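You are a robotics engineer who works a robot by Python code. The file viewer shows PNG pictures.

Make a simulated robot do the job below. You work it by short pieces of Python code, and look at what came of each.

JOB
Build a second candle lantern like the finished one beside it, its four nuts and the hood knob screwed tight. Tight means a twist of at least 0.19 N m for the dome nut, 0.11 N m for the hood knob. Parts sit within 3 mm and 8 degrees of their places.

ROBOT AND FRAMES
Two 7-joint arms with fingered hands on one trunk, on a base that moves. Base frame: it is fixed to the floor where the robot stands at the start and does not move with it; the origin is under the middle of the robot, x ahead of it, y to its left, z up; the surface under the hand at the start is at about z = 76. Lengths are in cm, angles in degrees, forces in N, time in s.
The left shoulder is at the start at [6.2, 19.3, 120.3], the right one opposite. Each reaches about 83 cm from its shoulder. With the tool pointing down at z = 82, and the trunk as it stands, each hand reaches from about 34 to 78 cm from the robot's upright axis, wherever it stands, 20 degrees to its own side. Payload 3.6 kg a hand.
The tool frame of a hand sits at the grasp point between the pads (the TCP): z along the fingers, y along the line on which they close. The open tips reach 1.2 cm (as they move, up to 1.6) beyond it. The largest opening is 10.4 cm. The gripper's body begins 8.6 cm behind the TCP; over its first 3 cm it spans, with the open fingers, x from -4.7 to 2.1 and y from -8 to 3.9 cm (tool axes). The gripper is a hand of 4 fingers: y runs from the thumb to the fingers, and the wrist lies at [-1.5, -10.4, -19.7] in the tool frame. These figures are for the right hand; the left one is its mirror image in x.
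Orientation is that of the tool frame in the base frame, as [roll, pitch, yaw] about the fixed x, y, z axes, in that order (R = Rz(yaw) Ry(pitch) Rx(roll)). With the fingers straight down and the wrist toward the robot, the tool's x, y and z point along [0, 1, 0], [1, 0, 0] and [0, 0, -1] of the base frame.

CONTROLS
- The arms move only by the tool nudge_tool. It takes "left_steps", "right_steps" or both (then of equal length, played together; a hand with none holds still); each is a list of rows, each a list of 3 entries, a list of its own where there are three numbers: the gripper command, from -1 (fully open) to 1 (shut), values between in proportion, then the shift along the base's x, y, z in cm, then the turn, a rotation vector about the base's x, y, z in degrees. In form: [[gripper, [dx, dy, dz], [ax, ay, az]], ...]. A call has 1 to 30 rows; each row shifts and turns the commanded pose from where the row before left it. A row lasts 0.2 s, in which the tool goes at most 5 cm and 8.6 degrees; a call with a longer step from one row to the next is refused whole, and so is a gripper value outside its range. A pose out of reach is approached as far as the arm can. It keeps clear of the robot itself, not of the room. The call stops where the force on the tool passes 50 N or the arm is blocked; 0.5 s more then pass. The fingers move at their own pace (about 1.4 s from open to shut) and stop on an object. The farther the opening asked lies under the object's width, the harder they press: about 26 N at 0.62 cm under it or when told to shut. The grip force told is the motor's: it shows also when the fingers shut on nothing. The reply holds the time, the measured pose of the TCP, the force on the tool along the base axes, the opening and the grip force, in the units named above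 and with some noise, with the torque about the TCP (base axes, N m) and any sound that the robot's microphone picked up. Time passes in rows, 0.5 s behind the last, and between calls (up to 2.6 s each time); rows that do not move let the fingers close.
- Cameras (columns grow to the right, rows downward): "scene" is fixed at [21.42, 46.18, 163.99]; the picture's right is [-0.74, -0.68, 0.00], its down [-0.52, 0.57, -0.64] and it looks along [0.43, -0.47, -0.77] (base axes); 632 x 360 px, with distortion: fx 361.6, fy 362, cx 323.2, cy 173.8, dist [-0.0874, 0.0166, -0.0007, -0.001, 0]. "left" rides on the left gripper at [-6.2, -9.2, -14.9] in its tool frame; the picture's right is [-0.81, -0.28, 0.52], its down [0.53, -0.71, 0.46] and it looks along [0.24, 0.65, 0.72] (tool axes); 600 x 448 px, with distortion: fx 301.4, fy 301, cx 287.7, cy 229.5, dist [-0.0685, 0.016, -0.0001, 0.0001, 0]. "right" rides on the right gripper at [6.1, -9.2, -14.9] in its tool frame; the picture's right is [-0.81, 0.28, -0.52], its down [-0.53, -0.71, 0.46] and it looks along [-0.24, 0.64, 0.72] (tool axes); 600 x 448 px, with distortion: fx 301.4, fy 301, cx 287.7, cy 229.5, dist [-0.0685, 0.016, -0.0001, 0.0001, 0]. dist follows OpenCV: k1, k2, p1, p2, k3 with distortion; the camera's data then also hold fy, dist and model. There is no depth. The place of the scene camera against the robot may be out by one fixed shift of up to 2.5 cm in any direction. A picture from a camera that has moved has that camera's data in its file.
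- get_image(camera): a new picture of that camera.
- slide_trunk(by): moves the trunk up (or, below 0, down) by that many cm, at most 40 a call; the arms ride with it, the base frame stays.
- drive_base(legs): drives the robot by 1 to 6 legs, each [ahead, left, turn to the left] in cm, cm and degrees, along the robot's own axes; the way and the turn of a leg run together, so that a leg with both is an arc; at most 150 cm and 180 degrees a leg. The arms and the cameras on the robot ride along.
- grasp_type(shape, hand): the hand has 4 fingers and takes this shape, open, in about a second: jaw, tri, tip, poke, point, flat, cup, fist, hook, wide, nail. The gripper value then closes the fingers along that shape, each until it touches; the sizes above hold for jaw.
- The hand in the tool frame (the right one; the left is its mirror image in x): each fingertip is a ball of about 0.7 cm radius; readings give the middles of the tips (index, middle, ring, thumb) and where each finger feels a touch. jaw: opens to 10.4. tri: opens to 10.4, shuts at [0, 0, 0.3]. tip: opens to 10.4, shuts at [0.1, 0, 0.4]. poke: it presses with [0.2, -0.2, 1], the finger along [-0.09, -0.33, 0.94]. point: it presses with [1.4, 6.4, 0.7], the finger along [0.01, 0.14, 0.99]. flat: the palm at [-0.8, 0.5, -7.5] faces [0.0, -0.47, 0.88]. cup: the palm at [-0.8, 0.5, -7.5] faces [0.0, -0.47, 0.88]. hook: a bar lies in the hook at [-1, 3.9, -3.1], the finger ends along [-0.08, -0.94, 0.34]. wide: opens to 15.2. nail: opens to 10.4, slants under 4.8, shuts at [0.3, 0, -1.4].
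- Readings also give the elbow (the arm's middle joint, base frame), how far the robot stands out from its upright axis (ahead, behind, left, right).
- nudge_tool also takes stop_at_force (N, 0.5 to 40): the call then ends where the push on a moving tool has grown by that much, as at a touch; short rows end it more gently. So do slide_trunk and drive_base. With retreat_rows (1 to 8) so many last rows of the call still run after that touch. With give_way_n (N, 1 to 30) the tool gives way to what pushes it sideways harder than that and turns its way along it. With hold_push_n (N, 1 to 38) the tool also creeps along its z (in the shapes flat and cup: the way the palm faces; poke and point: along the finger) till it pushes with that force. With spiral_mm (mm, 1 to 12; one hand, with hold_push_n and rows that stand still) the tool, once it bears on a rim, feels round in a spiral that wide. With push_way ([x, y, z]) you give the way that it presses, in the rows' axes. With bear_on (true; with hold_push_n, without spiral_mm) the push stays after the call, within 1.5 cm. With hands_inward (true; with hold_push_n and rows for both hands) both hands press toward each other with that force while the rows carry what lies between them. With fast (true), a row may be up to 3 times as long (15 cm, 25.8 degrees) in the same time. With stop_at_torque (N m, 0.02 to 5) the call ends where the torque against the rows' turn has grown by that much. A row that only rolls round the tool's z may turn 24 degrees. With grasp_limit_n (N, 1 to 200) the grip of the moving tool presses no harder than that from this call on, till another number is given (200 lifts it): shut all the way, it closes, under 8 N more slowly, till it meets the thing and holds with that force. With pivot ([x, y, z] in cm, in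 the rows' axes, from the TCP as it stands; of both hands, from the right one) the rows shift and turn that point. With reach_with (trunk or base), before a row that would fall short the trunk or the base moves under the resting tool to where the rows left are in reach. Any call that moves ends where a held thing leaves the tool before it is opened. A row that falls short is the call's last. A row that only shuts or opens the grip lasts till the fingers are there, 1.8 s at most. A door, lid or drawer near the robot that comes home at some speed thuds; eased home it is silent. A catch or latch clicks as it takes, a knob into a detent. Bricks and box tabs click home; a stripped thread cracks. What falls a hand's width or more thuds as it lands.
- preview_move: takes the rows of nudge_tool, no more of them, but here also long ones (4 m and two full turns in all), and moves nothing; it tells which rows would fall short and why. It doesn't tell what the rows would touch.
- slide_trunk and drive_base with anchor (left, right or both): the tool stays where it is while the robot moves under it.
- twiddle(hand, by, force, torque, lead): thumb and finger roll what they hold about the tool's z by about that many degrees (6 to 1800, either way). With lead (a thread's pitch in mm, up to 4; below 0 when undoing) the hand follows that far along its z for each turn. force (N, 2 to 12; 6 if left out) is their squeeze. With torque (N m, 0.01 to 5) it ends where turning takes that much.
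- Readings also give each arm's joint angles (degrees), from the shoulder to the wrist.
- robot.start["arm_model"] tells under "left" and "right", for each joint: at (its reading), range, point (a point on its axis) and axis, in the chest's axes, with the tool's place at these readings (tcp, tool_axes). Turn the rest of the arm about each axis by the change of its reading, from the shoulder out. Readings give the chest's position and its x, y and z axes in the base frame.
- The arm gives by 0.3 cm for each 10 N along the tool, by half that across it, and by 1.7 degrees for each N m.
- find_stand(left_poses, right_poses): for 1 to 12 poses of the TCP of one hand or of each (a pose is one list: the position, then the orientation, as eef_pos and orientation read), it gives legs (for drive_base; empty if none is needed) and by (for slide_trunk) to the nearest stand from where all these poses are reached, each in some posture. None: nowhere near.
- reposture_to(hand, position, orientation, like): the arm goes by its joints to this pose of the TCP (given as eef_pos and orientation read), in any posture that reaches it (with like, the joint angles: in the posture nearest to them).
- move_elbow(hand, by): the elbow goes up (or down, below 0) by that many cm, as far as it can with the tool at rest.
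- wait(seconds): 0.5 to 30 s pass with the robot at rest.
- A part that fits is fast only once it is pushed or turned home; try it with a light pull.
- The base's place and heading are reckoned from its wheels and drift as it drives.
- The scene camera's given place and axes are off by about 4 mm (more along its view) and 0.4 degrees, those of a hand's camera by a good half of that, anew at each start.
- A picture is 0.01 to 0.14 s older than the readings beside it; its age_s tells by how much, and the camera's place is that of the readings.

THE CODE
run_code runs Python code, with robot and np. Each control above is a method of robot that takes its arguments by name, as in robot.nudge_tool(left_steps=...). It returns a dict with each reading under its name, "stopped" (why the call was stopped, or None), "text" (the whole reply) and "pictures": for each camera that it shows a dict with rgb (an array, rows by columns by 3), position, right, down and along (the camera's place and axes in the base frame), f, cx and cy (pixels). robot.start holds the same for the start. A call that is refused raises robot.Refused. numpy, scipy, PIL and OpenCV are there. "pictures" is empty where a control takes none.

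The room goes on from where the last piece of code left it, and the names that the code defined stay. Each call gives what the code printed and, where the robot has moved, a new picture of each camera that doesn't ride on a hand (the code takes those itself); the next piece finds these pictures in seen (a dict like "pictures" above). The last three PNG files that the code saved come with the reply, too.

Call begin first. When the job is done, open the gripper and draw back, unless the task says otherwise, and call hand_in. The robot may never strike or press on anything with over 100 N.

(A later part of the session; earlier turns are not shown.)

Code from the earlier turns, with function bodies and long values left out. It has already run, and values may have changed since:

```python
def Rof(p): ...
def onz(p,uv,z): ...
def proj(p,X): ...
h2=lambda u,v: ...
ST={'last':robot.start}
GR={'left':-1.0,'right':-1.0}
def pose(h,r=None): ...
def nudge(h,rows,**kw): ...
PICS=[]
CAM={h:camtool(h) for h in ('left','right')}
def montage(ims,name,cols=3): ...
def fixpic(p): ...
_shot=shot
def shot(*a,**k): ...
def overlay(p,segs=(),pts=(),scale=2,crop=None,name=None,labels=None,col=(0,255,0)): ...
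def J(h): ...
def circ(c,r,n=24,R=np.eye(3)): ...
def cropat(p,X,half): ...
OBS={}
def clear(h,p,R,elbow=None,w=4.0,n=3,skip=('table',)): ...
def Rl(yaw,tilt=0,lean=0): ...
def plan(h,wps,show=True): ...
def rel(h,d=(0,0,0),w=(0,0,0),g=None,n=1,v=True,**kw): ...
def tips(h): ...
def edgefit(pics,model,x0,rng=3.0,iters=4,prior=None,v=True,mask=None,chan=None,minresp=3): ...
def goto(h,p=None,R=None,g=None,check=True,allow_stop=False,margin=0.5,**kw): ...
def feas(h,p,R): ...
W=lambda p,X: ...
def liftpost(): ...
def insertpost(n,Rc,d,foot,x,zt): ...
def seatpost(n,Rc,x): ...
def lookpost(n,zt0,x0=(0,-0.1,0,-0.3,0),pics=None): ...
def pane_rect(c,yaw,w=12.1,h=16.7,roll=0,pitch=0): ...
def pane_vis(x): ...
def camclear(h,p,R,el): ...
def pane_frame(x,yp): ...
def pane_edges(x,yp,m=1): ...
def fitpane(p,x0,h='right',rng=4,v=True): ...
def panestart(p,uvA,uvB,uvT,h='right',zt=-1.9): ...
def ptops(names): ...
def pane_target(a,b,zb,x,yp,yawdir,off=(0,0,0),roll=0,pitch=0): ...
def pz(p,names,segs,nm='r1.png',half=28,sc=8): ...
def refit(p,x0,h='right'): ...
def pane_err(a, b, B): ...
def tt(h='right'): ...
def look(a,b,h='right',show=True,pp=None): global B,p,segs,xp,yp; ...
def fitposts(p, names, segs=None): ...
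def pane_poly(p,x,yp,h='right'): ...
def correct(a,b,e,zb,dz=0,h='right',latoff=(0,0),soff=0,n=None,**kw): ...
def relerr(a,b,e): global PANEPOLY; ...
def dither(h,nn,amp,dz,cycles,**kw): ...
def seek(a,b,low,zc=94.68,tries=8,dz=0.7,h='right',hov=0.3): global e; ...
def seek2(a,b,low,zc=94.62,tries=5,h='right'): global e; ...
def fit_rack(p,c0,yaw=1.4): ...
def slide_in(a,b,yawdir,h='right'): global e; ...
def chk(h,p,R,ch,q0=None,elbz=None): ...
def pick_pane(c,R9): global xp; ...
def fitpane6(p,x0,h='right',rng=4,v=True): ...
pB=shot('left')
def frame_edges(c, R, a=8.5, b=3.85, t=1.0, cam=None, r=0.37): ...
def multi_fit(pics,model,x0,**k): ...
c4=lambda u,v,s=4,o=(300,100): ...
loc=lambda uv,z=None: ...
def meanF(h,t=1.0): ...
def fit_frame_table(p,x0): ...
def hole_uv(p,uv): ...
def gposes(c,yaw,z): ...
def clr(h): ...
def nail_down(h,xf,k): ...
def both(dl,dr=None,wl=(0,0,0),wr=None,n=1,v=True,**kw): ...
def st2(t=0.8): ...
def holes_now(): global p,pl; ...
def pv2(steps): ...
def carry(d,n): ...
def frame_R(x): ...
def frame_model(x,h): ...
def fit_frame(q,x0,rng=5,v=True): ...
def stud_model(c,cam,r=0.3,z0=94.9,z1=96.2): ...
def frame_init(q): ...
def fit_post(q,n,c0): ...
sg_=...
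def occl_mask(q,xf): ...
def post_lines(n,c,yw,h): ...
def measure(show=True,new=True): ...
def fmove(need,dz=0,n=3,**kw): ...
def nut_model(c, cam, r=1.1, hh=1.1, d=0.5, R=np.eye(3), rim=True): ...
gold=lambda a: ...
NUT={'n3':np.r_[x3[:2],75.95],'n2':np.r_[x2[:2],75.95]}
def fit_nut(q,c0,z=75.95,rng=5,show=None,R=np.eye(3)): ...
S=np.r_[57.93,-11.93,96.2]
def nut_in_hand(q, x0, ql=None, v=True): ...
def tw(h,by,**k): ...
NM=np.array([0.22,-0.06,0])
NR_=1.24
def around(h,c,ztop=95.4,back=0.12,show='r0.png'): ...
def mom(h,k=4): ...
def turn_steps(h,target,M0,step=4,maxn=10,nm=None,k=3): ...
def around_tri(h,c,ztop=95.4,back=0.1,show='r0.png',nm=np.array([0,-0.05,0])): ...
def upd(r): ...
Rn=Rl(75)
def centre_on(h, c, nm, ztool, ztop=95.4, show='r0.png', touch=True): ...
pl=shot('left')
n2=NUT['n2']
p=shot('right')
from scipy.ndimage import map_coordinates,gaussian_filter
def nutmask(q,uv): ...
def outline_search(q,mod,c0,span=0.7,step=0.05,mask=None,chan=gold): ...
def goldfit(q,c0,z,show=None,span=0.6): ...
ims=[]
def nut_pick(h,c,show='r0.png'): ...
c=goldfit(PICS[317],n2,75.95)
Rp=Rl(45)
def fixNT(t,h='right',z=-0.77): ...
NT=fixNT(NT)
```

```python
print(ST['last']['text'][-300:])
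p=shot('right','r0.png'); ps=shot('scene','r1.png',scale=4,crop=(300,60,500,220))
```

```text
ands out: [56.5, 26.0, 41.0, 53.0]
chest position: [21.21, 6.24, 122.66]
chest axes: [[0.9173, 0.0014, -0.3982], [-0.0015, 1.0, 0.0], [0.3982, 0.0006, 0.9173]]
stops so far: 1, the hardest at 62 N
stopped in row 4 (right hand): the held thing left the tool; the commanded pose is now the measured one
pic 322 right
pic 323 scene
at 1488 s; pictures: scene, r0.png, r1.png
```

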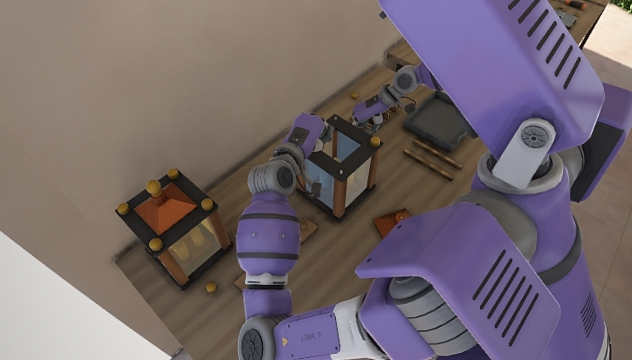

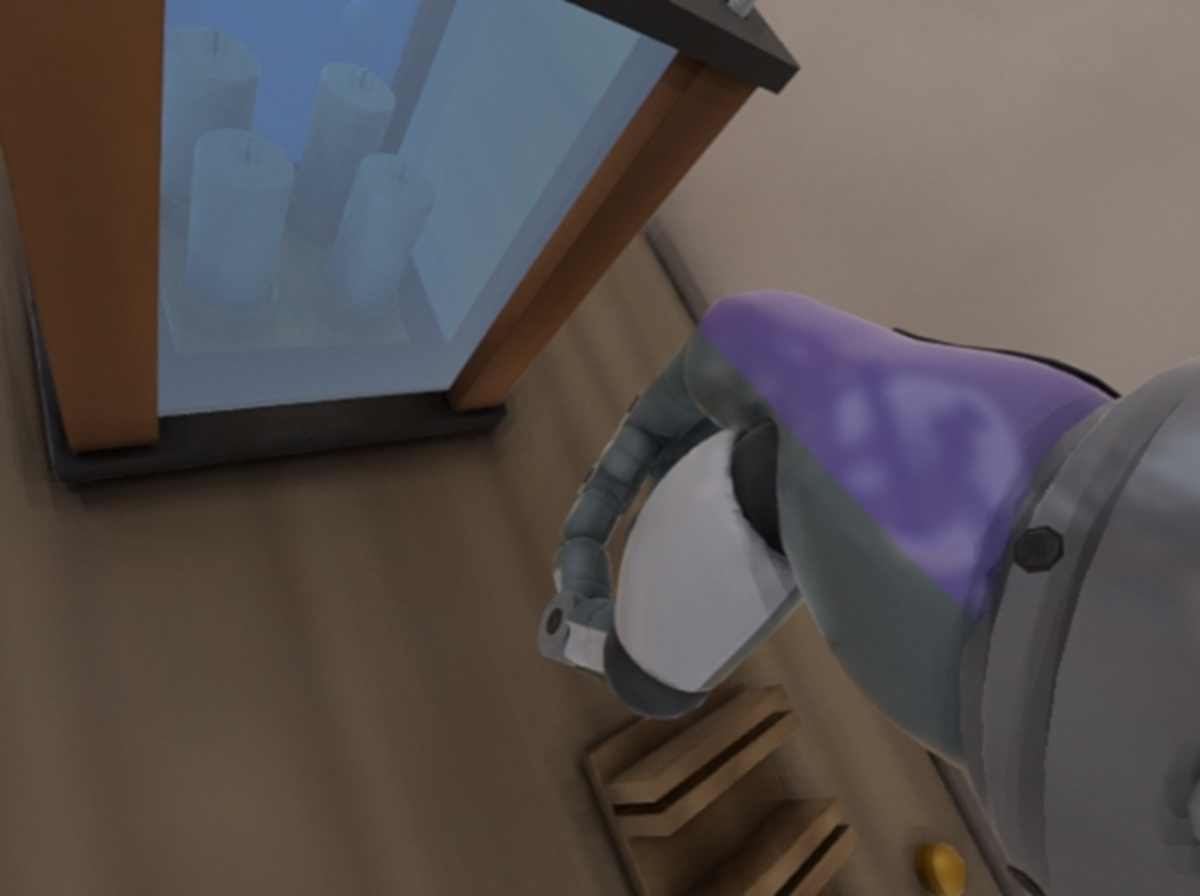

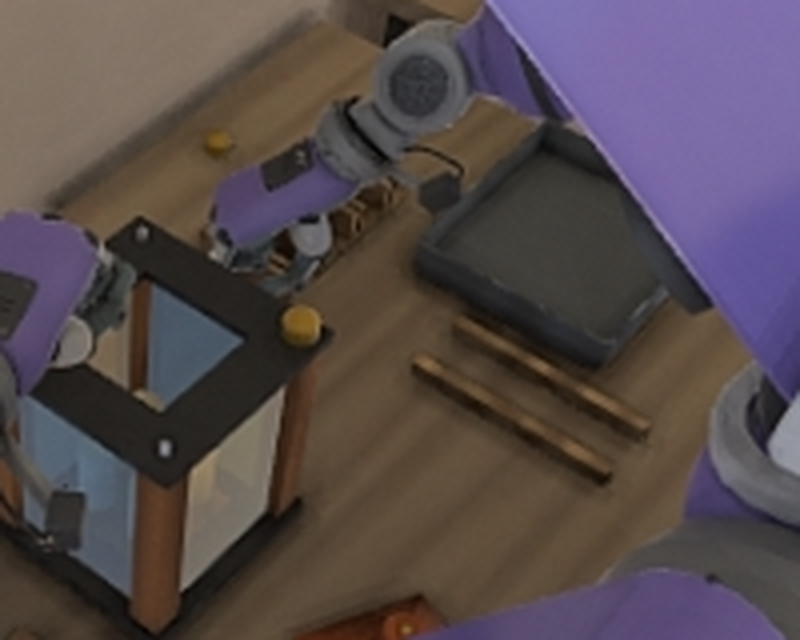

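```python
rel('right',g=0.36,n=1,v=False)
goto('right',(70,-25,94),Rl(45),step=3); goto('right',(76,-28,94),Rl(40),step=3)
p=shot('right','r0.png')
```

```text
right t 1491.1 pos [70.08, -25.21, 94.13] ori [180.0, 0.0, 135.0] F [0.1, -0.2, -0.8] M [-0.01, -0.02, -0.01] w 3.33 gf 0.1 stop None
right t 1492.7 pos [75.98, -27.79, 94.09] ori [-180.0, 0.0, 130.1] F [-0.2, 0.9, -0.6] M [0.01, -0.05, 0.01] w 3.33 gf 0.0 stop None
pic 324 right
at 1493 s; pictures: scene, r0.png
```

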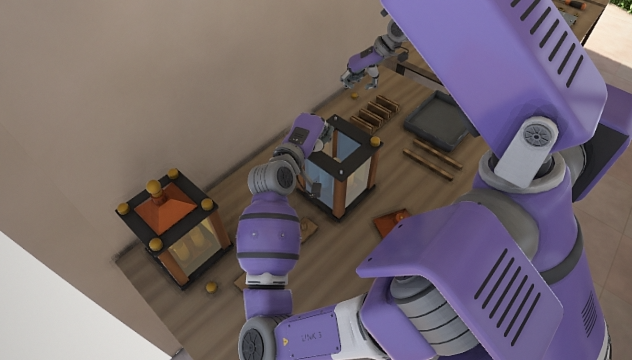

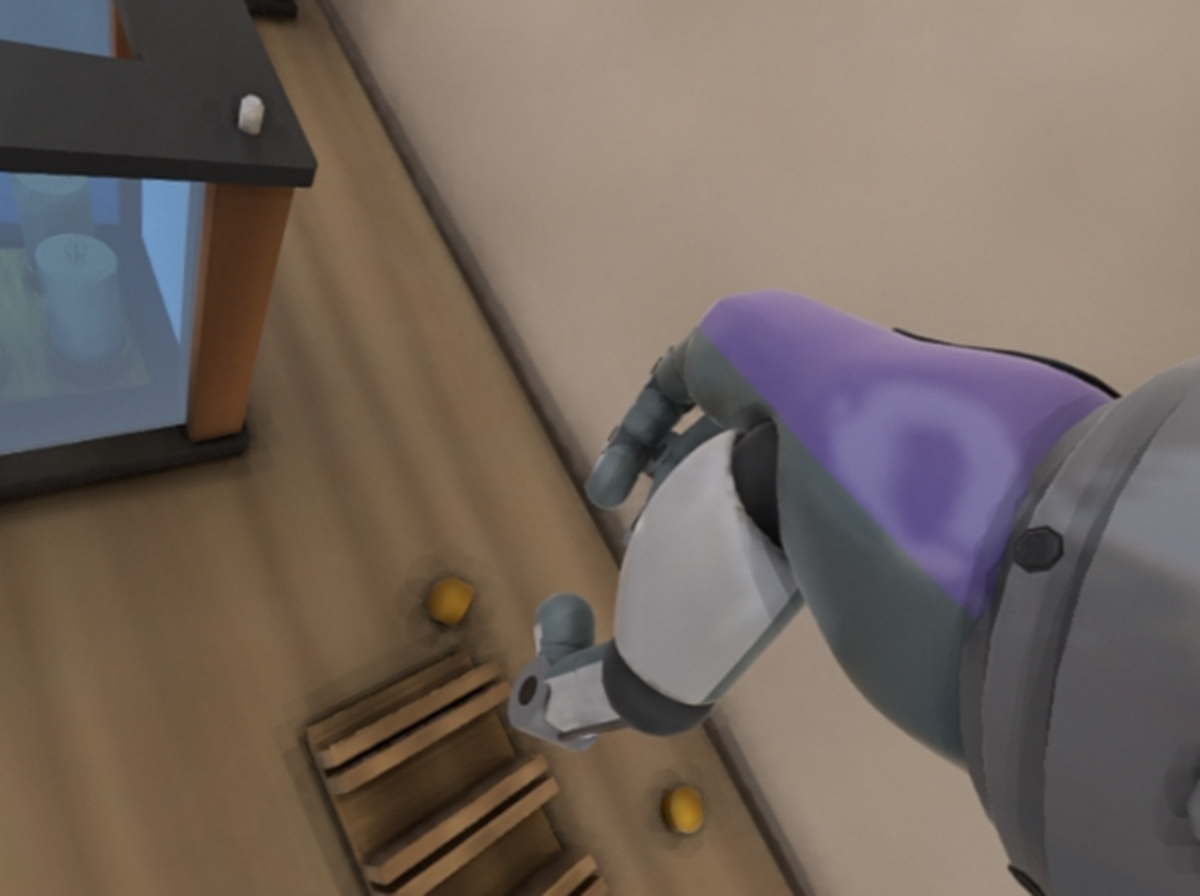

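```python
pA=p; c=onz(p,h2(450,601),77.1); print(c)
print([onz(p,h2(*q),76.5) for q in [(307,728),(465,648)]],[onz(p,h2(*q),78.3) for q in [(322,750),(490,664)]])
goto('right',(80,-27,86),Rl(70),step=3)
pB=shot('right','r0.png')
montage([overlay(q,[],scale=12,crop=cropat(q,c,30)) for q in (pA,pB)],'r1.png',cols=2)
```

```text
[ 80.03 -25.22  77.1 ]
[array([ 71.01, -28.16,  76.5 ]), array([ 80.  , -27.92,  76.5 ])] [array([ 70.93, -29.36,  78.3 ]), array([ 80.1 , -29.32,  78.3 ])]
Traceback (most recent call last):
  File "code217", line 3, in <module>
    goto('right',(80,-27,86),Rl(70),step=3)
    ~~~~^^^^^^^^^^^^^^^^^^^^^^^^^^^^^^^^^^^
  File "code71", line 8, in goto
    if 'every row is in reach' not in t: raise Abort(t[:400])
                                         ^^^^^^^^^^^^^^^^^^^^
Abort: right hand would fall short: row 1 (row 1: the arm is stretched; short by 1.5 cm and 5.0 degrees; the last pose is in reach with the trunk moved by -5.0 cm; with reach_with the robot looks for a place from which the rows are in reach)
at 1493 s; pictures: scene
```

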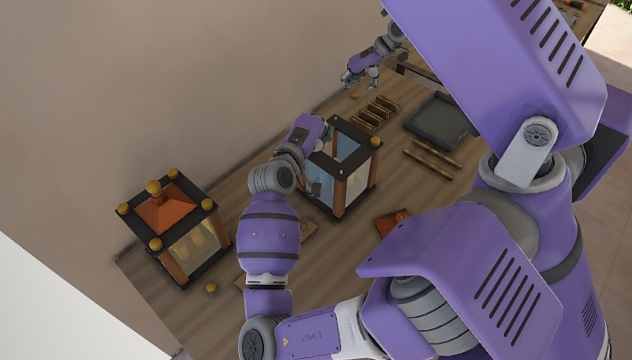

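```python
upd(robot.wait(seconds=2)); pB=shot('right')
goto('right',(76,-29,88),Rl(35),step=3)
pC=shot('right')
montage([overlay(q,[],scale=10,crop=cropat(q,c,30)) for q in (pA,pB,pC)],'r1.png',cols=3)
```

```text
pic 325 right
right t 1497.2 pos [76.04, -28.93, 87.75] ori [-179.9, -0.1, 124.9] F [0.4, 0.4, -0.1] M [0.02, 0.02, 0.0] w 3.33 gf 0.0 stop None
pic 326 right
at 1498 s; pictures: scene, r1.png
```

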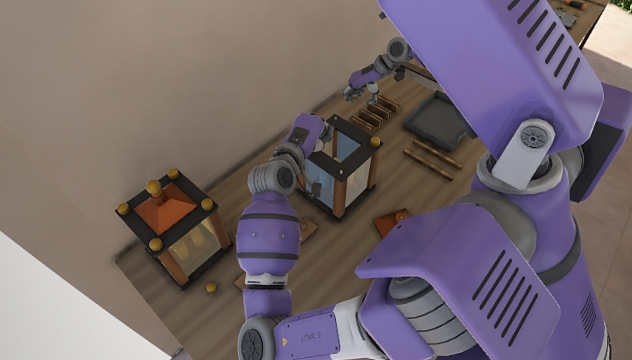

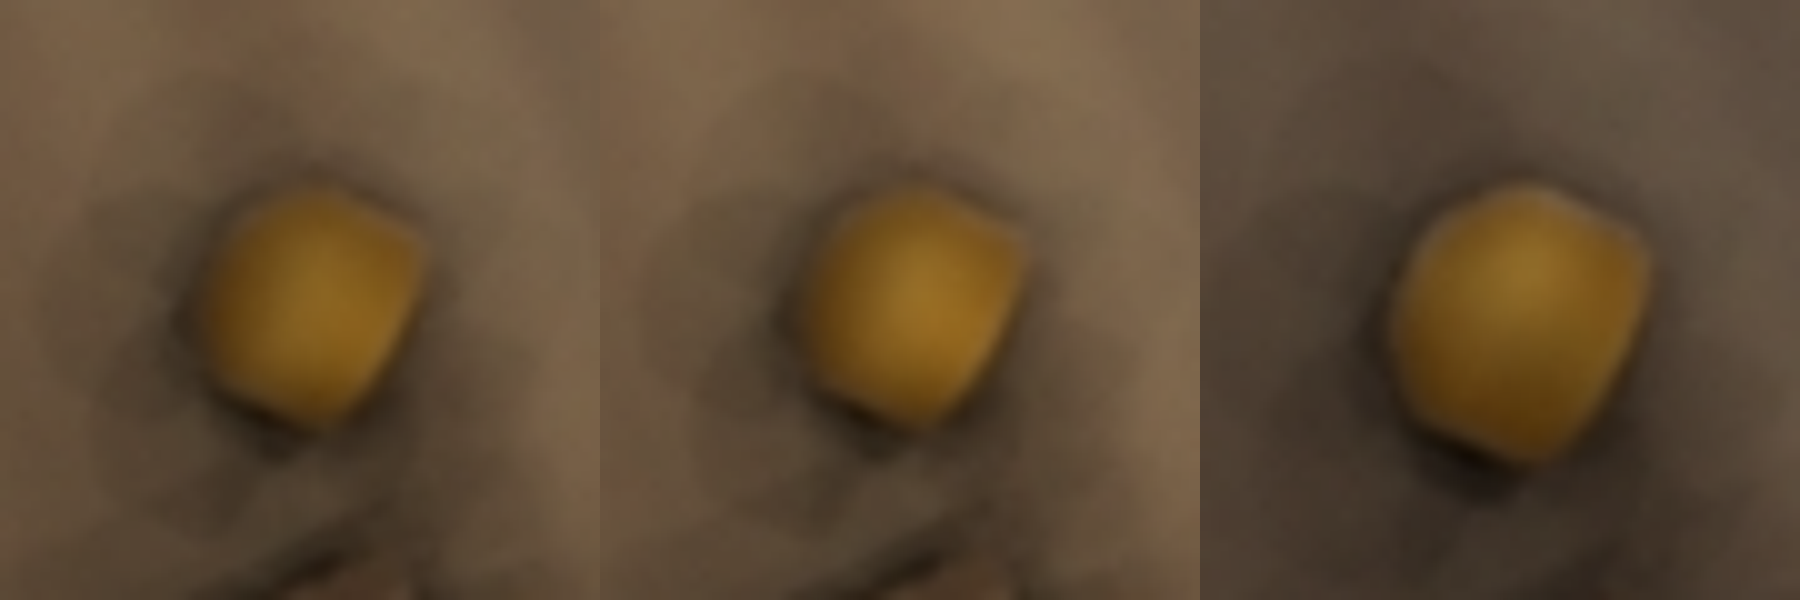

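```python
ims=[]
for i in (285,286,287,289,291,321):
    q=PICS[i]; cc=goldfit(q,W(q,[0.2,0,-0.77]),W(q,[0.2,0,-0.77])[2],span=0.4); t=q['tR'].T@(cc-q['tp']); print(i,t,q['tips'][0],q['tips'][3])
    ims.append(overlay(q,nut_model(cc,q['position'],NR_,1.05,0.62),scale=6,crop=(235,220,325,320)))
montage(ims,'r0.png',cols=3)
```

```text
285 [ 0.32 -0.08 -0.77] [0.33, 1.58, -1.45] [0.32, -1.78, -1.45]
286 [ 0.35 -0.09 -0.77] [0.36, 1.59, -1.29] [0.32, -1.78, -1.45]
287 [ 0.15  0.04 -0.77] [0.36, 1.59, -1.29] [0.32, -1.78, -1.45]
289 [ 0.2   0.05 -0.77] [0.36, 1.59, -1.29] [0.32, -1.78, -1.45]
291 [ 0.35 -0.21 -0.77] [0.32, 1.57, -1.35] [0.32, -1.87, -1.43]
321 [ 0.13  0.09 -0.77] [0.29, 1.7, -1.4] [0.21, -1.8, -1.55]
at 1498 s; pictures: r0.png
```

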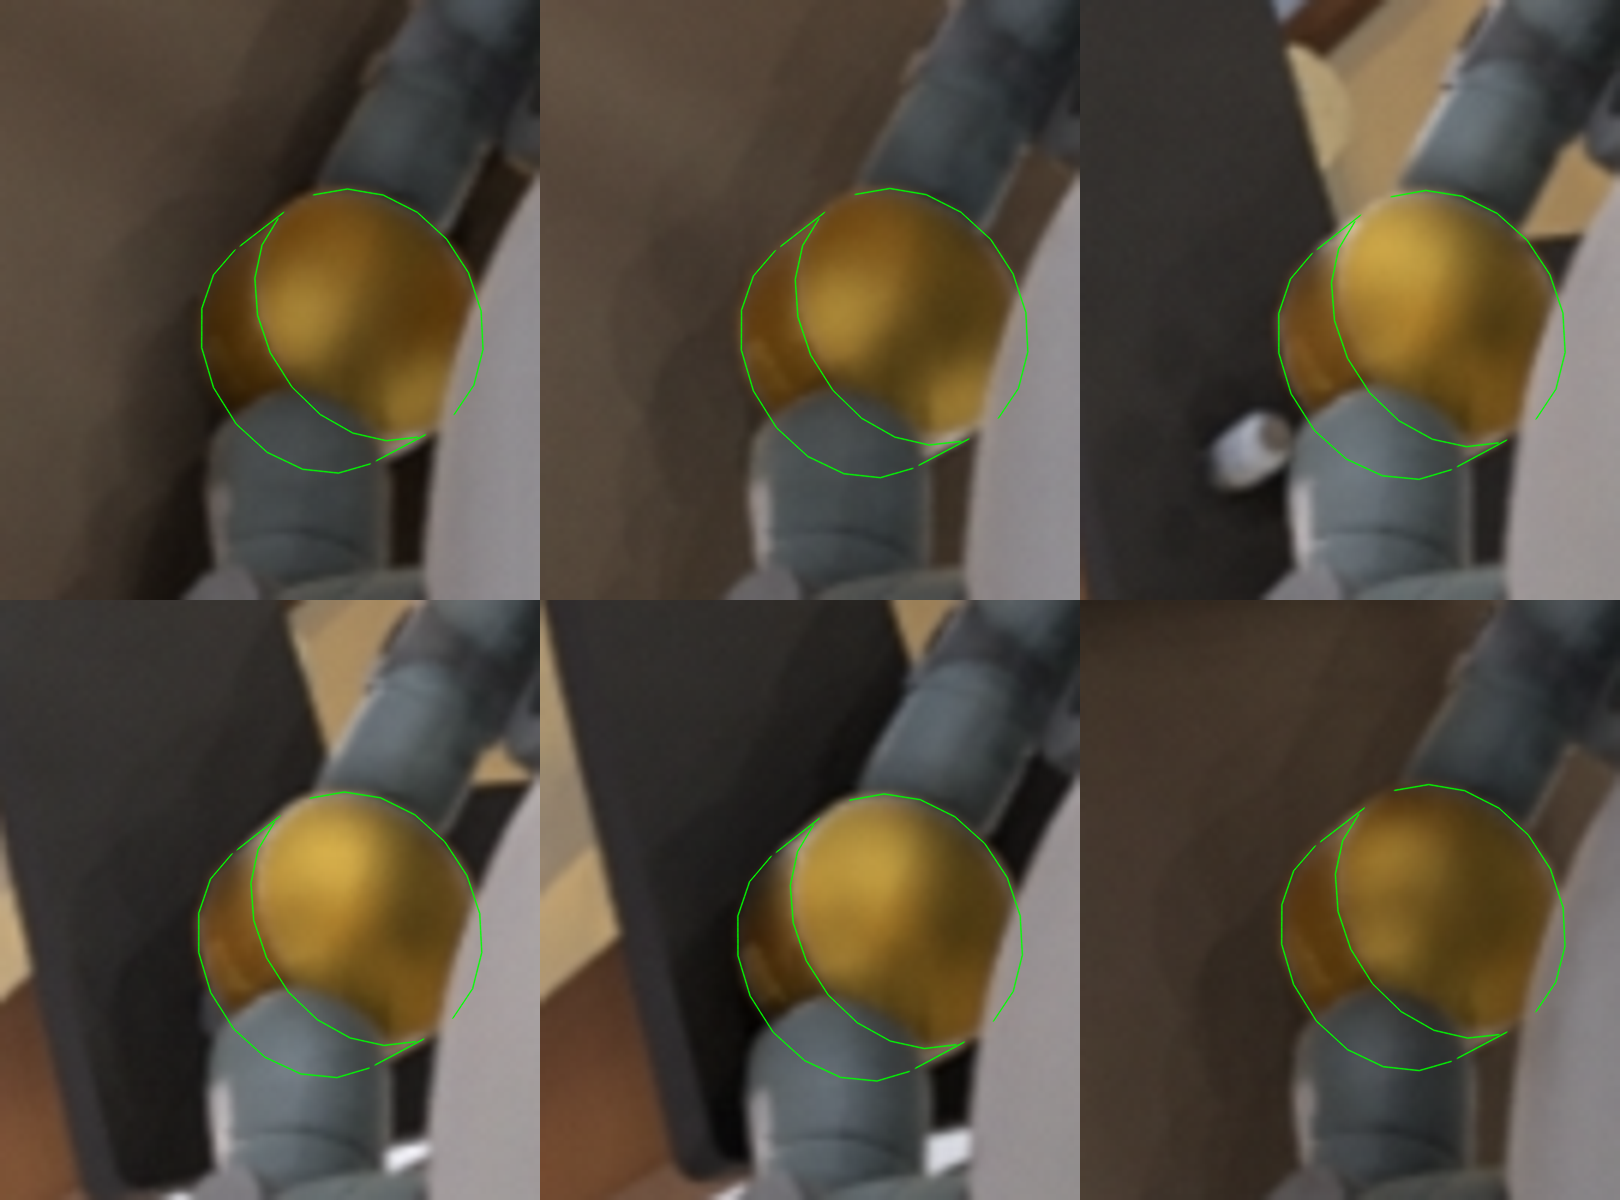

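```python
goto('right',(70,-28,100),Rl(50),step=3)
print(OBS['model'],OBS['modelknob'])
n1=np.array([66.9,39.2,75.95])
for yw in (-90,-60,-30,0,30,45,60,90):
    print(yw,clear('left',n1+[0,0,1.2],Rl(yw),w=3.5),feas('left',n1+[0,0,1.2],Rl(yw)))
J('left')
```

```text
right t 1499.6 pos [69.97, -27.91, 100.02] ori [-179.9, 0.0, 140.1] F [-0.2, 1.2, 0.6] M [0.0, 0.01, -0.03] w 3.33 gf 0.0 stop None
(array([72, 27, 76]), array([90. , 45. , 97.5])) (array([78, 33, 76]), array([ 84. ,  39. , 105.5]))
-90 [('knuck-model', 0.4), ('cuff-model', 0.5), ('palm-model', 0.8)] [63, 39, -32, 48, 86, -86, -102]
-60 [('knuck-model', -0.8), ('palm-model', 0.3), ('index-model', 2.3)] [48, 47, -28, 69, 87, -64, -69]
-30 [('knuck-model', -0.8), ('palm-model', 0.2), ('index-model', 1.1)] [43, 57, -38, 86, 73, -40, -21]
0 [('knuck-model', 0.4), ('palm-model', 0.6), ('index-model', 0.6)] [34, 52, -28, 96, 34, -49, 29]
30 [('knuck-model', 0.5), ('index-model', 1.1), ('palm-model', 1.4)] [34, 43, -26, 99, 11, -70, 61]
45 [('knuck-model', 0.8), ('index-model', 1.6), ('palm-model', 1.9)] [38, 40, -30, 97, 6, -80, 75]
60 [('knuck-model', 1.4), ('cam-model', 2.3), ('index-model', 2.3)] [43, 37, -33, 94, 4, -90, 88]
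90 [('cam-model', -1.4), ('strut-model', -0.5), ('drum-model', 1.9)] [52, 29, -35, 81, 4, -106, 110]
  J [54.6, 30.6, -38.4, 111.5, 83.3, -38.1, -33.7] elbow [39.21, 39.79, 99.3]
at 1500 s; pictures: scene
```

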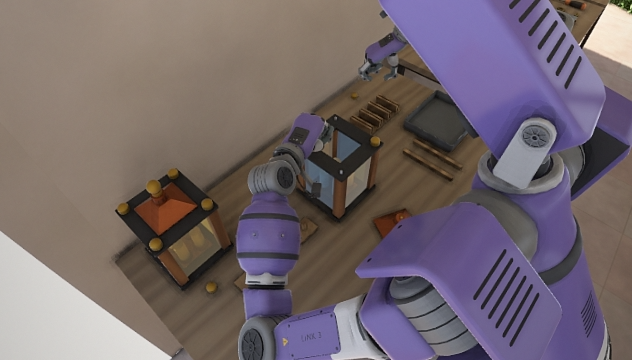

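```python
wp=[((60,16,106),Rl(-65,20)),((58,30,100),Rl(-30)),((59,37,90),Rl(20)),((62,38,84),Rl(55))]
plan('left',wp+[(n1+[0,0,1.2],Rl(55))])
for q,R_ in wp[:2]: goto('left',q,R_,v=False)
r=upd(robot.grasp_type(shape='tri',hand='left')); GR['left']=-1
rel('left',g=0.3,n=1,v=False)
goto('left',*wp[2]); J('left')
pl=shot('left','r0.png')
```

```text
every row is in reach
left t 1508.9 pos [58.79, 37.06, 89.88] ori [179.7, -0.1, 110.1] F [-0.3, 0.8, 0.0] M [-0.01, 0.01, -0.02] w 3.54 gf 0.1 stop None
  J [34.2, 71.7, -30.2, 132.1, 28.7, -76.6, 73.6] elbow [27.34, 54.88, 111.54]
pic 327 left
at 1509 s; pictures: scene, r0.png
```

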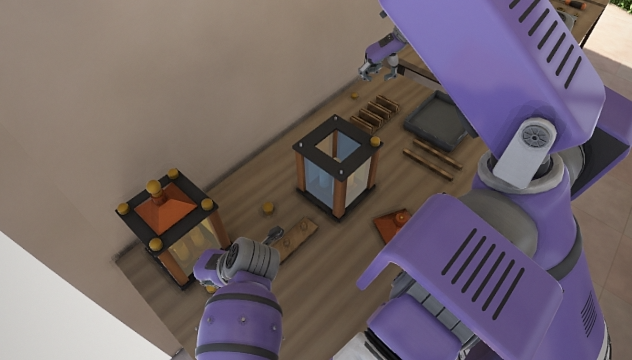

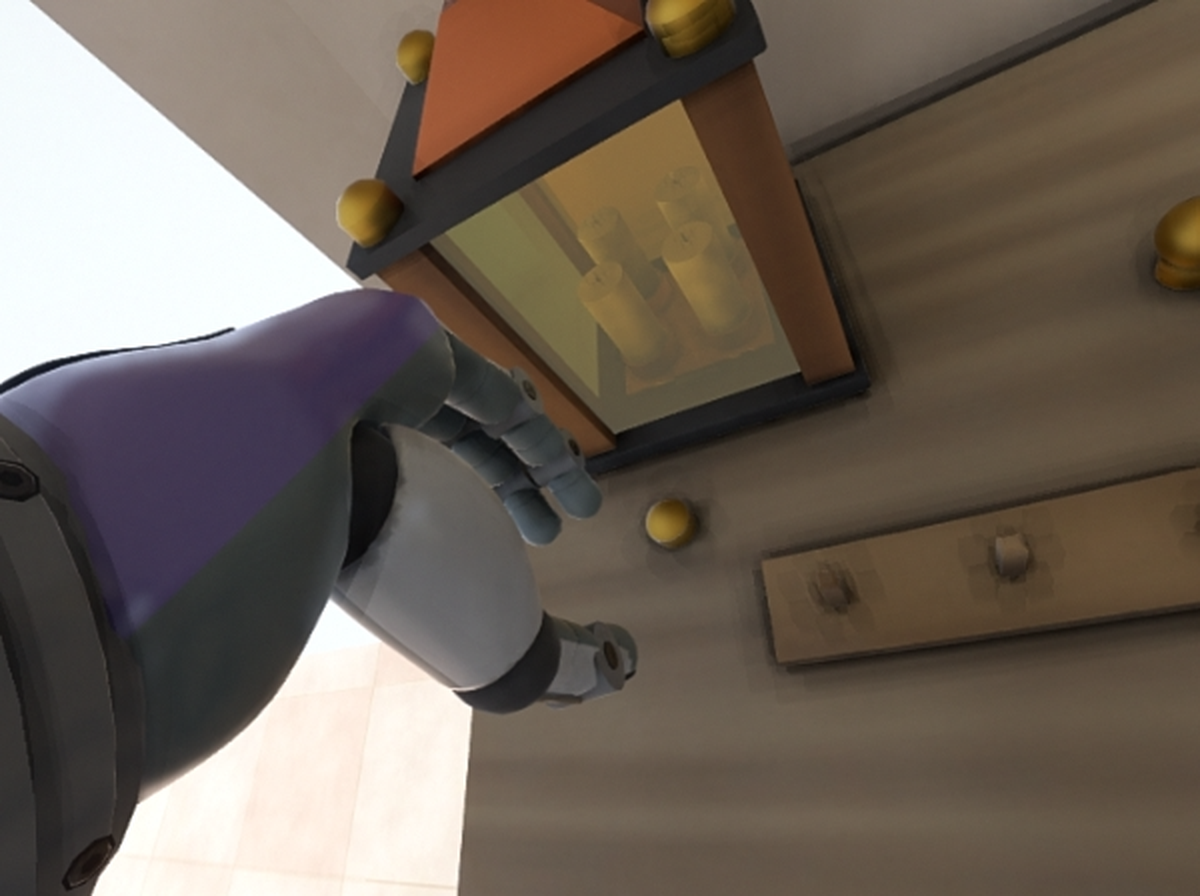

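```python
print('frame',onz(pl,h2(360,281),94.6),onz(pl,h2(752,62),94.6),'base',onz(pl,h2(868,393),76),onz(pl,h2(604,474),76))
print('rack',onz(pl,h2(764,562),76.8),onz(pl,h2(778,663),76.8),'peg',onz(pl,h2(836,592),76.8),onz(pl,h2(1013,568),76.8))
c=goldfit(pl,onz(pl,h2(670,522),76.9),75.95,show='r1.png'); print(c)
```

```text
frame [70.85 44.79 94.6 ] [71.05 28.56 94.6 ] base [71.45 28.29 76.  ] [70.98 43.78 76.  ]
rack [63.17 34.64 76.8 ] [58.45 34.63 76.8 ] peg [61.19 31.69 76.8 ] [61.01 24.94 76.8 ]
[66.42 39.41 75.95]
at 1509 s; pictures: r1.png
```

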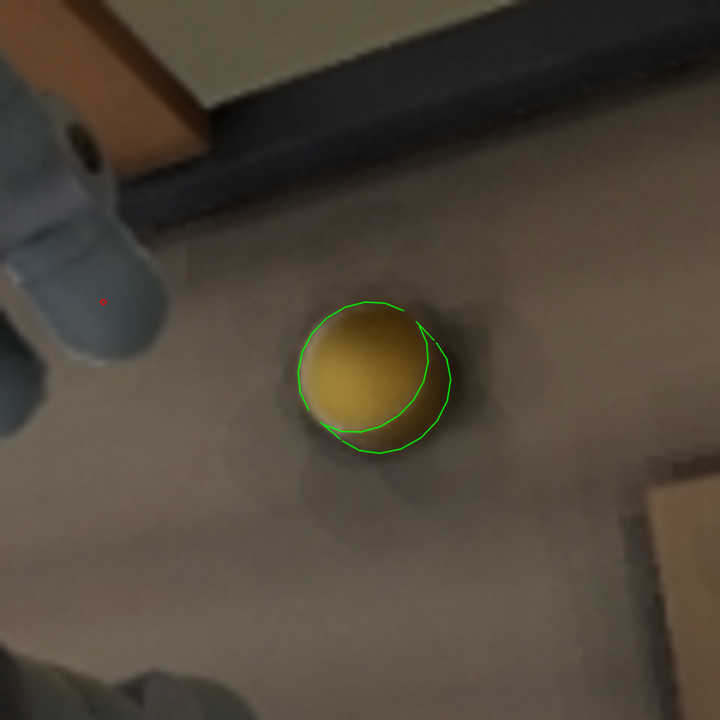

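```python
OBS['model']=(np.array([71.0,27.8,76]),np.array([89,45.3,97.3]))
OBS['postrack']=(np.array([58,8,76.]),np.array([63.3,34.7,76.9]))
def tcam(q):
    # picture with the camera at its fixed place on the tool (drops the pose noise between the two)
    q2=dict(q); c,A=CAM[q['cam']]; q2['position']=q['tp']+q['tR']@c; q2['right'],q2['down'],q2['along']=A@q['tR'].T; return q2
print(np.round([[*(PICS[i]['tR'].T@(PICS[i]['position']-PICS[i]['tp']))] for i in (285,287,291,321,324)],2),CAM['right'][0])
print(np.round([[*(PICS[i]['tR'].T@(PICS[i]['position']-PICS[i]['tp']))] for i in (253,256,258,267,327)],2),CAM['left'][0])
Rp=Rl(62); print(clear('left',c+[0,0,1.2],Rp,w=3.5))
goto('left',(63,38.5,84),Rp); goto('left',c+[-0.8,0,5],Rp,stop_at_force=4); goto('left',c+[0,0,3.4],Rp,stop_at_force=4,margin=0.2); clr('left')
pl=shot('left','r0.png'); c=goldfit(pl,c,75.95,show='r1.png'); print(c,pl['tR'].T@(c-pl['tp']))
```

```text
[[  6.16  -9.36 -15.01]
 [  5.84  -9.12 -14.79]
 [  6.15  -9.37 -14.89]
 [  5.88  -9.2  -14.88]
 [  6.13  -9.29 -14.89]] [  6.08  -9.24 -14.9 ]
[[ -6.07  -9.05 -14.39]
 [ -6.19  -8.9  -14.41]
 [ -6.19  -8.95 -14.32]
 [ -6.02  -9.05 -14.34]
 [ -6.07  -9.13 -14.32]] [ -6.07  -9.25 -14.76]
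[('knuck-model', 1.0), ('cam-model', 1.6), ('palm-model', 1.9)]
left t 1511.5 pos [63.25, 38.37, 84.02] ori [-179.8, 0.1, 151.6] F [-0.5, 0.0, -0.6] M [-0.02, -0.03, 0.03] w 3.54 gf 0.0 stop None
left t 1514.1 pos [65.67, 39.38, 80.98] ori [-179.7, 0.0, 152.2] F [-0.2, 0.7, 0.6] M [-0.03, 0.0, -0.02] w 3.54 gf 0.1 stop None
left t 1515.7 pos [66.34, 39.36, 79.25] ori [179.8, 0.2, 152.3] F [-0.1, 1.0, 0.2] M [-0.01, -0.01, -0.01] w 3.54 gf 0.0 stop None
   clear [('knuck-model', 1.1), ('cam-model', 1.7), ('index-model', 2.1)]
pic 328 left
[66.56 39.06 75.95] [-0.33 -0.18  3.3 ]
at 1516 s; pictures: scene, r0.png, r1.png
```

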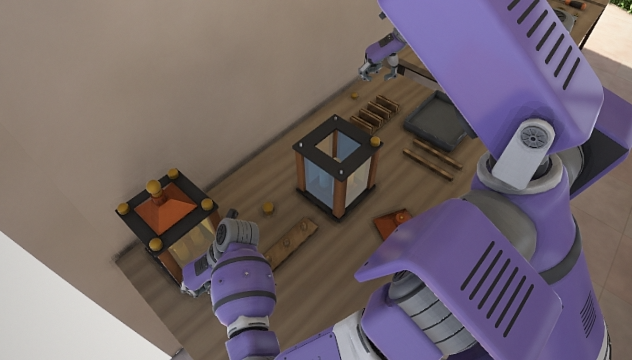

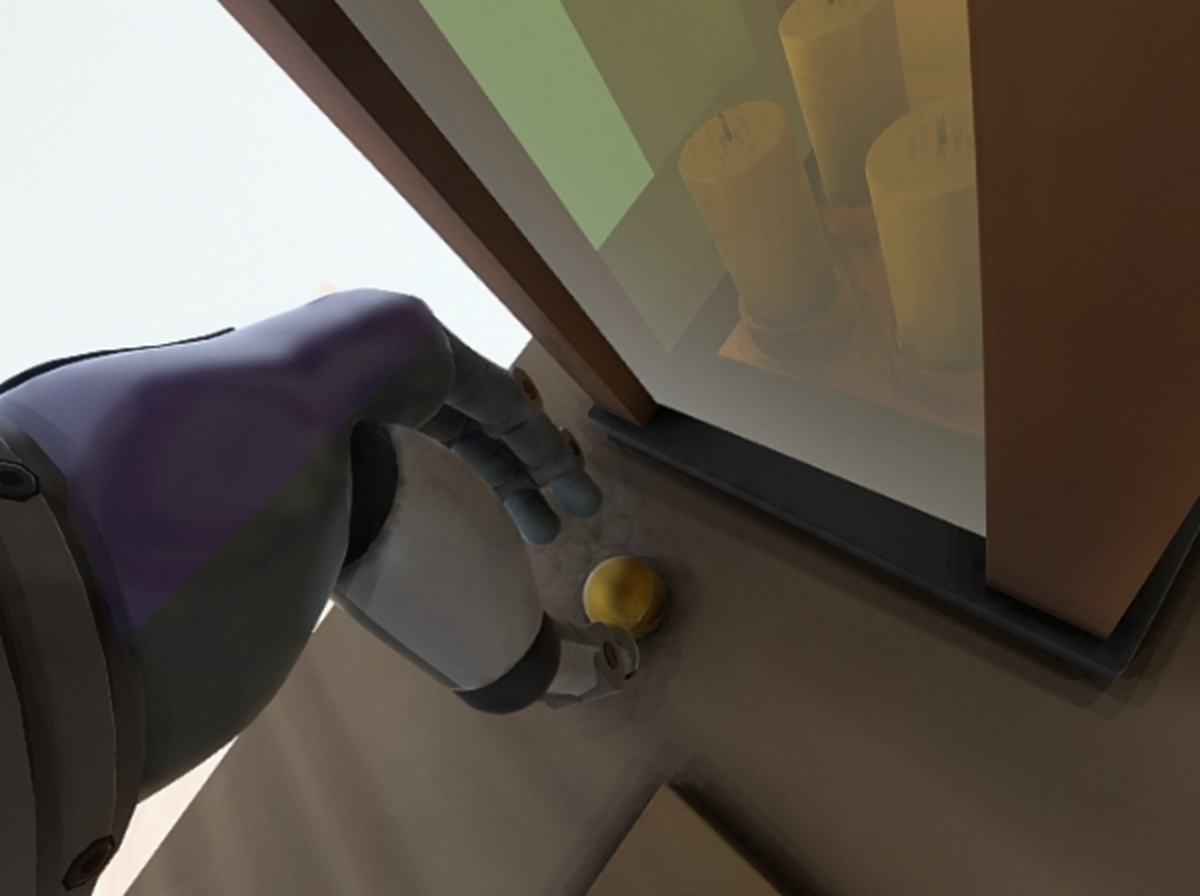

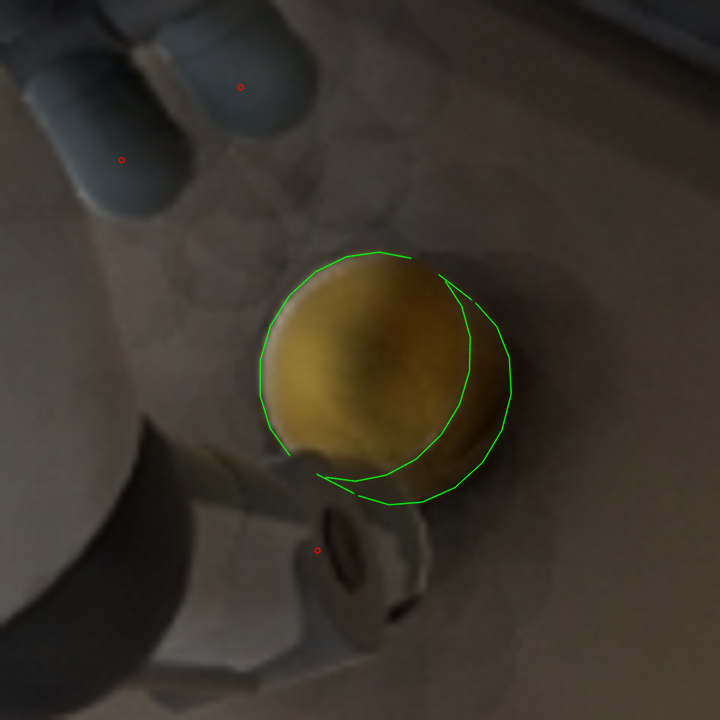

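```python
from scipy.spatial.transform import Rotation as Rot
EXT={}
for h in ('left','right'):
    L=[q for q in PICS[150:] if q['cam']==h]
    cs=np.array([q['tR'].T@(q['position']-q['tp']) for q in L]); As=Rot.from_matrix([Rof(q)@q['tR'] for q in L])
    EXT[h]=(cs.mean(0),As.mean().as_matrix()); print(h,len(L),cs.mean(0),cs.std(0),np.degrees((As*As.mean().inv()).as_rotvec()).std(0))
def rigid(q):
    if q['cam']=='scene' or q.get('rigid'): return q
    c,A=EXT[q['cam']]; R2=Rof(q).T@A; R=Rot.from_matrix([q['tR'],R2]).mean().as_matrix()
    tp=(q['tp']+q['position']-R@c)/2
    q['tp'],q['tR']=tp,R; q['position']=tp+R@c; q['right'],q['down'],q['along']=A@R.T; q['rigid']=True; return q
def shot(*a,**k): return rigid(fixpic(_shot(*a,**k)))
def held(h,z=1.2,q=None):
    q=q or shot(h); zt=W(q,[0,0,z])[2]; cc=goldfit(q,W(q,[0,0,z]),zt,span=0.45); t=q['tR'].T@(cc-q['tp']); print('held at',t,'w',ST['last'][h+'_gripper_width'])
    return t,overlay(q,nut_model(cc,q['position'],NR_,1.05,0.62),scale=5,crop=cropat(q,W(q,[0,0,0.3]),50))
def tri_pick(h,c,show='r0.png',force=7):
    nm=np.array([0,-0.05,0])
    q=shot(h); c=goldfit(q,c,75.95); t=q['tR'].T@(c-q['tp']); print('nut in tool',t)
    d=q['tR']@((t-nm)*[1,1,0]); d[2]=77.9-q['tp'][2]
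    r=rel(h,d,n=4,stop_at_force=4,v=False); assert not r['stopped']
    q=shot(h); c=goldfit(q,c,75.95); t=q['tR'].T@(c-q['tp']); print('nut in tool',t)
    d=q['tR']@((t-nm)*[1,1,0]); d[2]=0
    if np.linalg.norm(d)>0.12: rel(h,d,n=2,v=False)
    rel(h,(0,0,-1.4),n=9,stop_at_force=3.5)
    assert pose(h)[0][2]<77.5
    rel(h,g=1,n=6,grasp_limit_n=force,hold_push_n=2); tips(h)
    ims=[held(h)[1]]
    rel(h,(0,0,1.0),n=3); tips(h); ims.append(held(h)[1])
    return ims
ims=tri_pick('left',c)
rel('left',(-2,0,0),n=1,v=False); rel('left',(-2,0,0),n=1,v=False); ims.append(held('left')[1])
rel('left',(0,0,0),(0,0,-15),n=2,v=False); tips('left'); NT,im=held('left'); ims.append(im)
montage(ims,'r0.png',cols=4)
```

```text
left 45 [ -6.17  -9.11 -14.38] [0.08 0.08 0.07] [0.06 0.08 0.07]
right 133 [  6.05  -9.28 -14.92] [0.09 0.1  0.09] [0.08 0.09 0.09]
pic 329 left
nut in tool [-0.31 -0.19  3.24]
pic 330 left
nut in tool [-0.07  0.06  2.09]
left t 1521.3 pos [66.49, 39.28, 77.25] ori [179.8, 0.2, 152.4] F [0.1, -0.2, 0.1] M [-0.01, 0.02, -0.01] w 3.62 gf 0.1 stop stopped in row 8 (left hand): the force on the tool changed by as much as was asked; the commanded pose now lies on the row's line, as far along as the tool got
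left t 1523.4 pos [66.5, 39.25, 77.28] ori [179.8, 0.2, 152.4] F [-0.1, 0.1, 2.7] M [0.0, 0.02, 0.04] w 1.44 gf 7.0 stop None
  tips [[-0.87, 1.54, 0.35], [0.81, 1.33, 0.47], [2.43, -0.63, -6.2], [-0.14, -1.9, 0.35]] touch [[-0.71, 0.91, 0.4], [0.75, 0.86, 0.52], None, [-0.13, -1.53, 0.42]] sound []
pic 331 left
held at [-0.16 -0.11  1.2 ] w 1.6
left t 1525.0 pos [66.63, 39.22, 78.06] ori [179.8, 0.2, 152.3] F [-0.2, 0.2, -0.3] M [0.02, 0.01, -0.01] w 1.6 gf 6.6 stop None
  tips [[-0.87, 1.54, 0.35], [0.9, 1.26, 0.38], [2.61, -0.51, -6.51], [-0.08, -1.79, 0.23]] touch [[-0.6, 1.13, 0.35], [0.69, 0.97, 0.31], None, [-0.15, -1.33, 0.27]] sound []
pic 332 left
held at [-0.15 -0.13  1.2 ] w 1.6
pic 333 left
held at [-0.14 -0.17  1.2 ] w 1.49
  tips [[-0.77, 1.53, 0.38], [0.86, 1.18, 0.41], [2.61, -0.51, -6.51], [0.09, -1.82, 0.31]] touch [[-0.66, 0.97, 0.29], [0.52, 0.81, 0.3], None, [0.0, -1.29, 0.22]] sound []
pic 334 left
held at [-0.15 -0.16  1.2 ] w 1.48
at 1529 s; pictures: scene, r0.png
```

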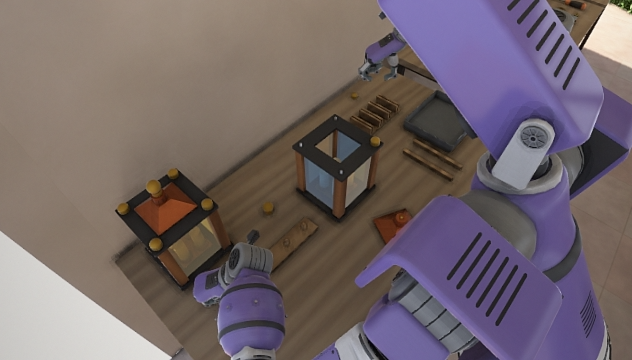

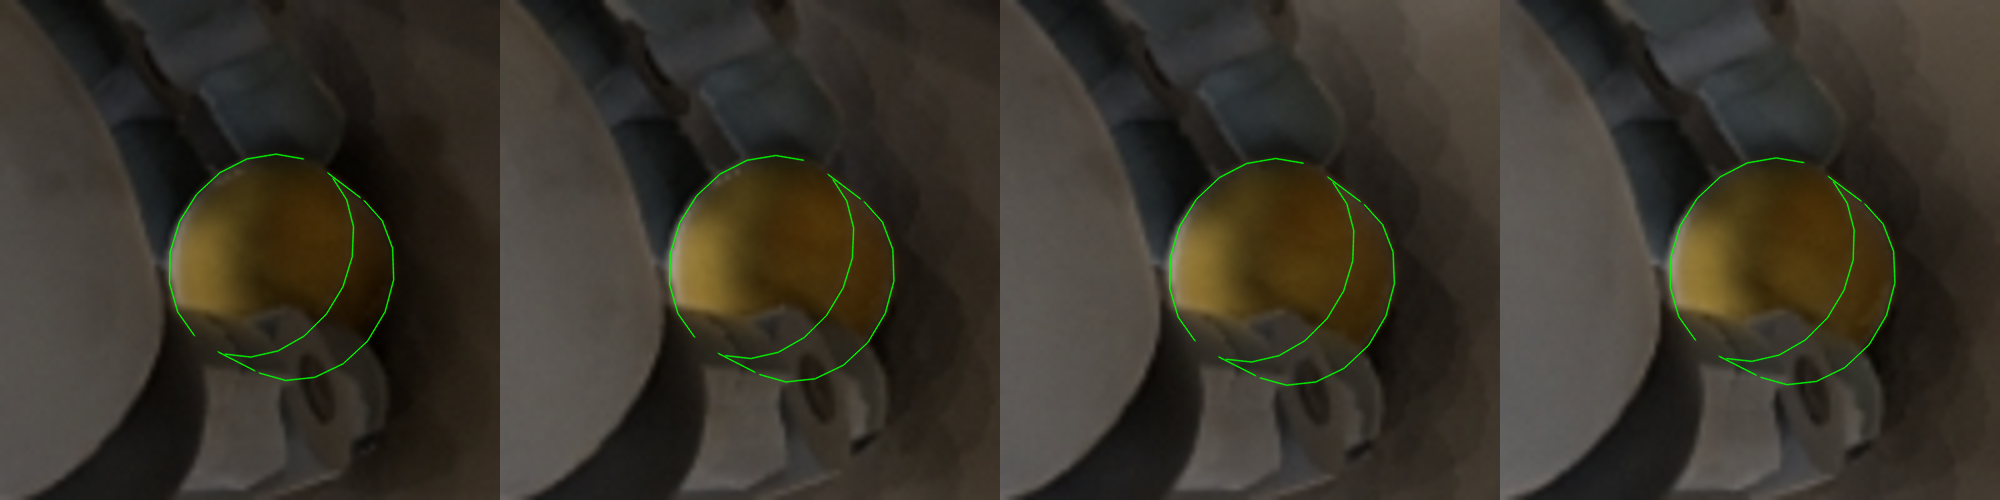

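```python
nudge('left',[[1,[0,0,1.5],[0,0,0]],[1,[0,0,0],[0,0,0]],[1,[0,0,-1.5],[0,0,0]],[1,[0,0,0],[0,0,0]]]*3)
t2,im=held('left'); tips('left')
assert np.linalg.norm(t2-NT)<0.12
wp=[((60,38,84),Rl(30)),((58,30,92),Rl(-10)),((60,18,100),Rl(-45))]
S=np.r_[71.2,2.0,96.25]; Rn=Rl(-60)
plan('left',wp+[(S+[0,0,4],Rn),(S+[0,0,0.8],Rn)])
for q,R_ in wp: goto('left',q,R_,step=1.5,astep=4,v=False)
NT,im=held('left',z=1.27)
goto('left',S+[0,0,2.6]-Rn@NT,Rn,step=1.5,astep=4); J('left')
pl=shot('left'); NT,im=held('left',z=1.27,q=pl)
def stud_fit(q,c0,span=0.7):
    mod=lambda c:stud_model(c,q['position'],r=0.3,z0=95.5,z1=96.25)
    lum=lambda a:a.mean(2,keepdims=True)
    c=outline_search(q,mod,np.r_[c0[:2],96.25],span=span,chan=lum); return c,mod(c)
Sl,sl_=stud_fit(pl,S,span=0.6); print(Sl,W(pl,NT))
overlay(pl,sl_+nut_model(W(pl,NT),pl['position'],NR_,1.05,0.62),scale=7,crop=cropat(pl,S+[0,0,1.5],65),name='r0.png');
```

```text
pic 335 left
held at [-0.17 -0.14  1.2 ] w 1.57
  tips [[-0.91, 1.51, 0.46], [0.86, 1.18, 0.41], [2.61, -0.51, -6.51], [0.01, -1.83, 0.27]] touch [[-0.65, 1.02, 0.34], [0.64, 0.87, 0.28], None, [-0.1, -1.33, 0.21]] sound []
every row is in reach
pic 336 left
held at [-0.11 -0.09  1.27] w 1.56
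left t 1543.7 pos [71.41, 2.07, 100.15] ori [-179.9, 0.1, 30.2] F [1.0, 0.2, -1.3] M [-0.01, -0.03, 0.01] w 1.56 gf 7.0 stop None
  J [85.7, 18.0, -53.3, 90.1, 62.8, -77.7, -2.6] elbow [50.65, 32.84, 109.11]
pic 337 left
held at [-0.13 -0.09  1.27] w 1.56
[71.05  2.   96.25] [71.18  2.09 98.92]
at 1544 s; pictures: scene, r0.png
```

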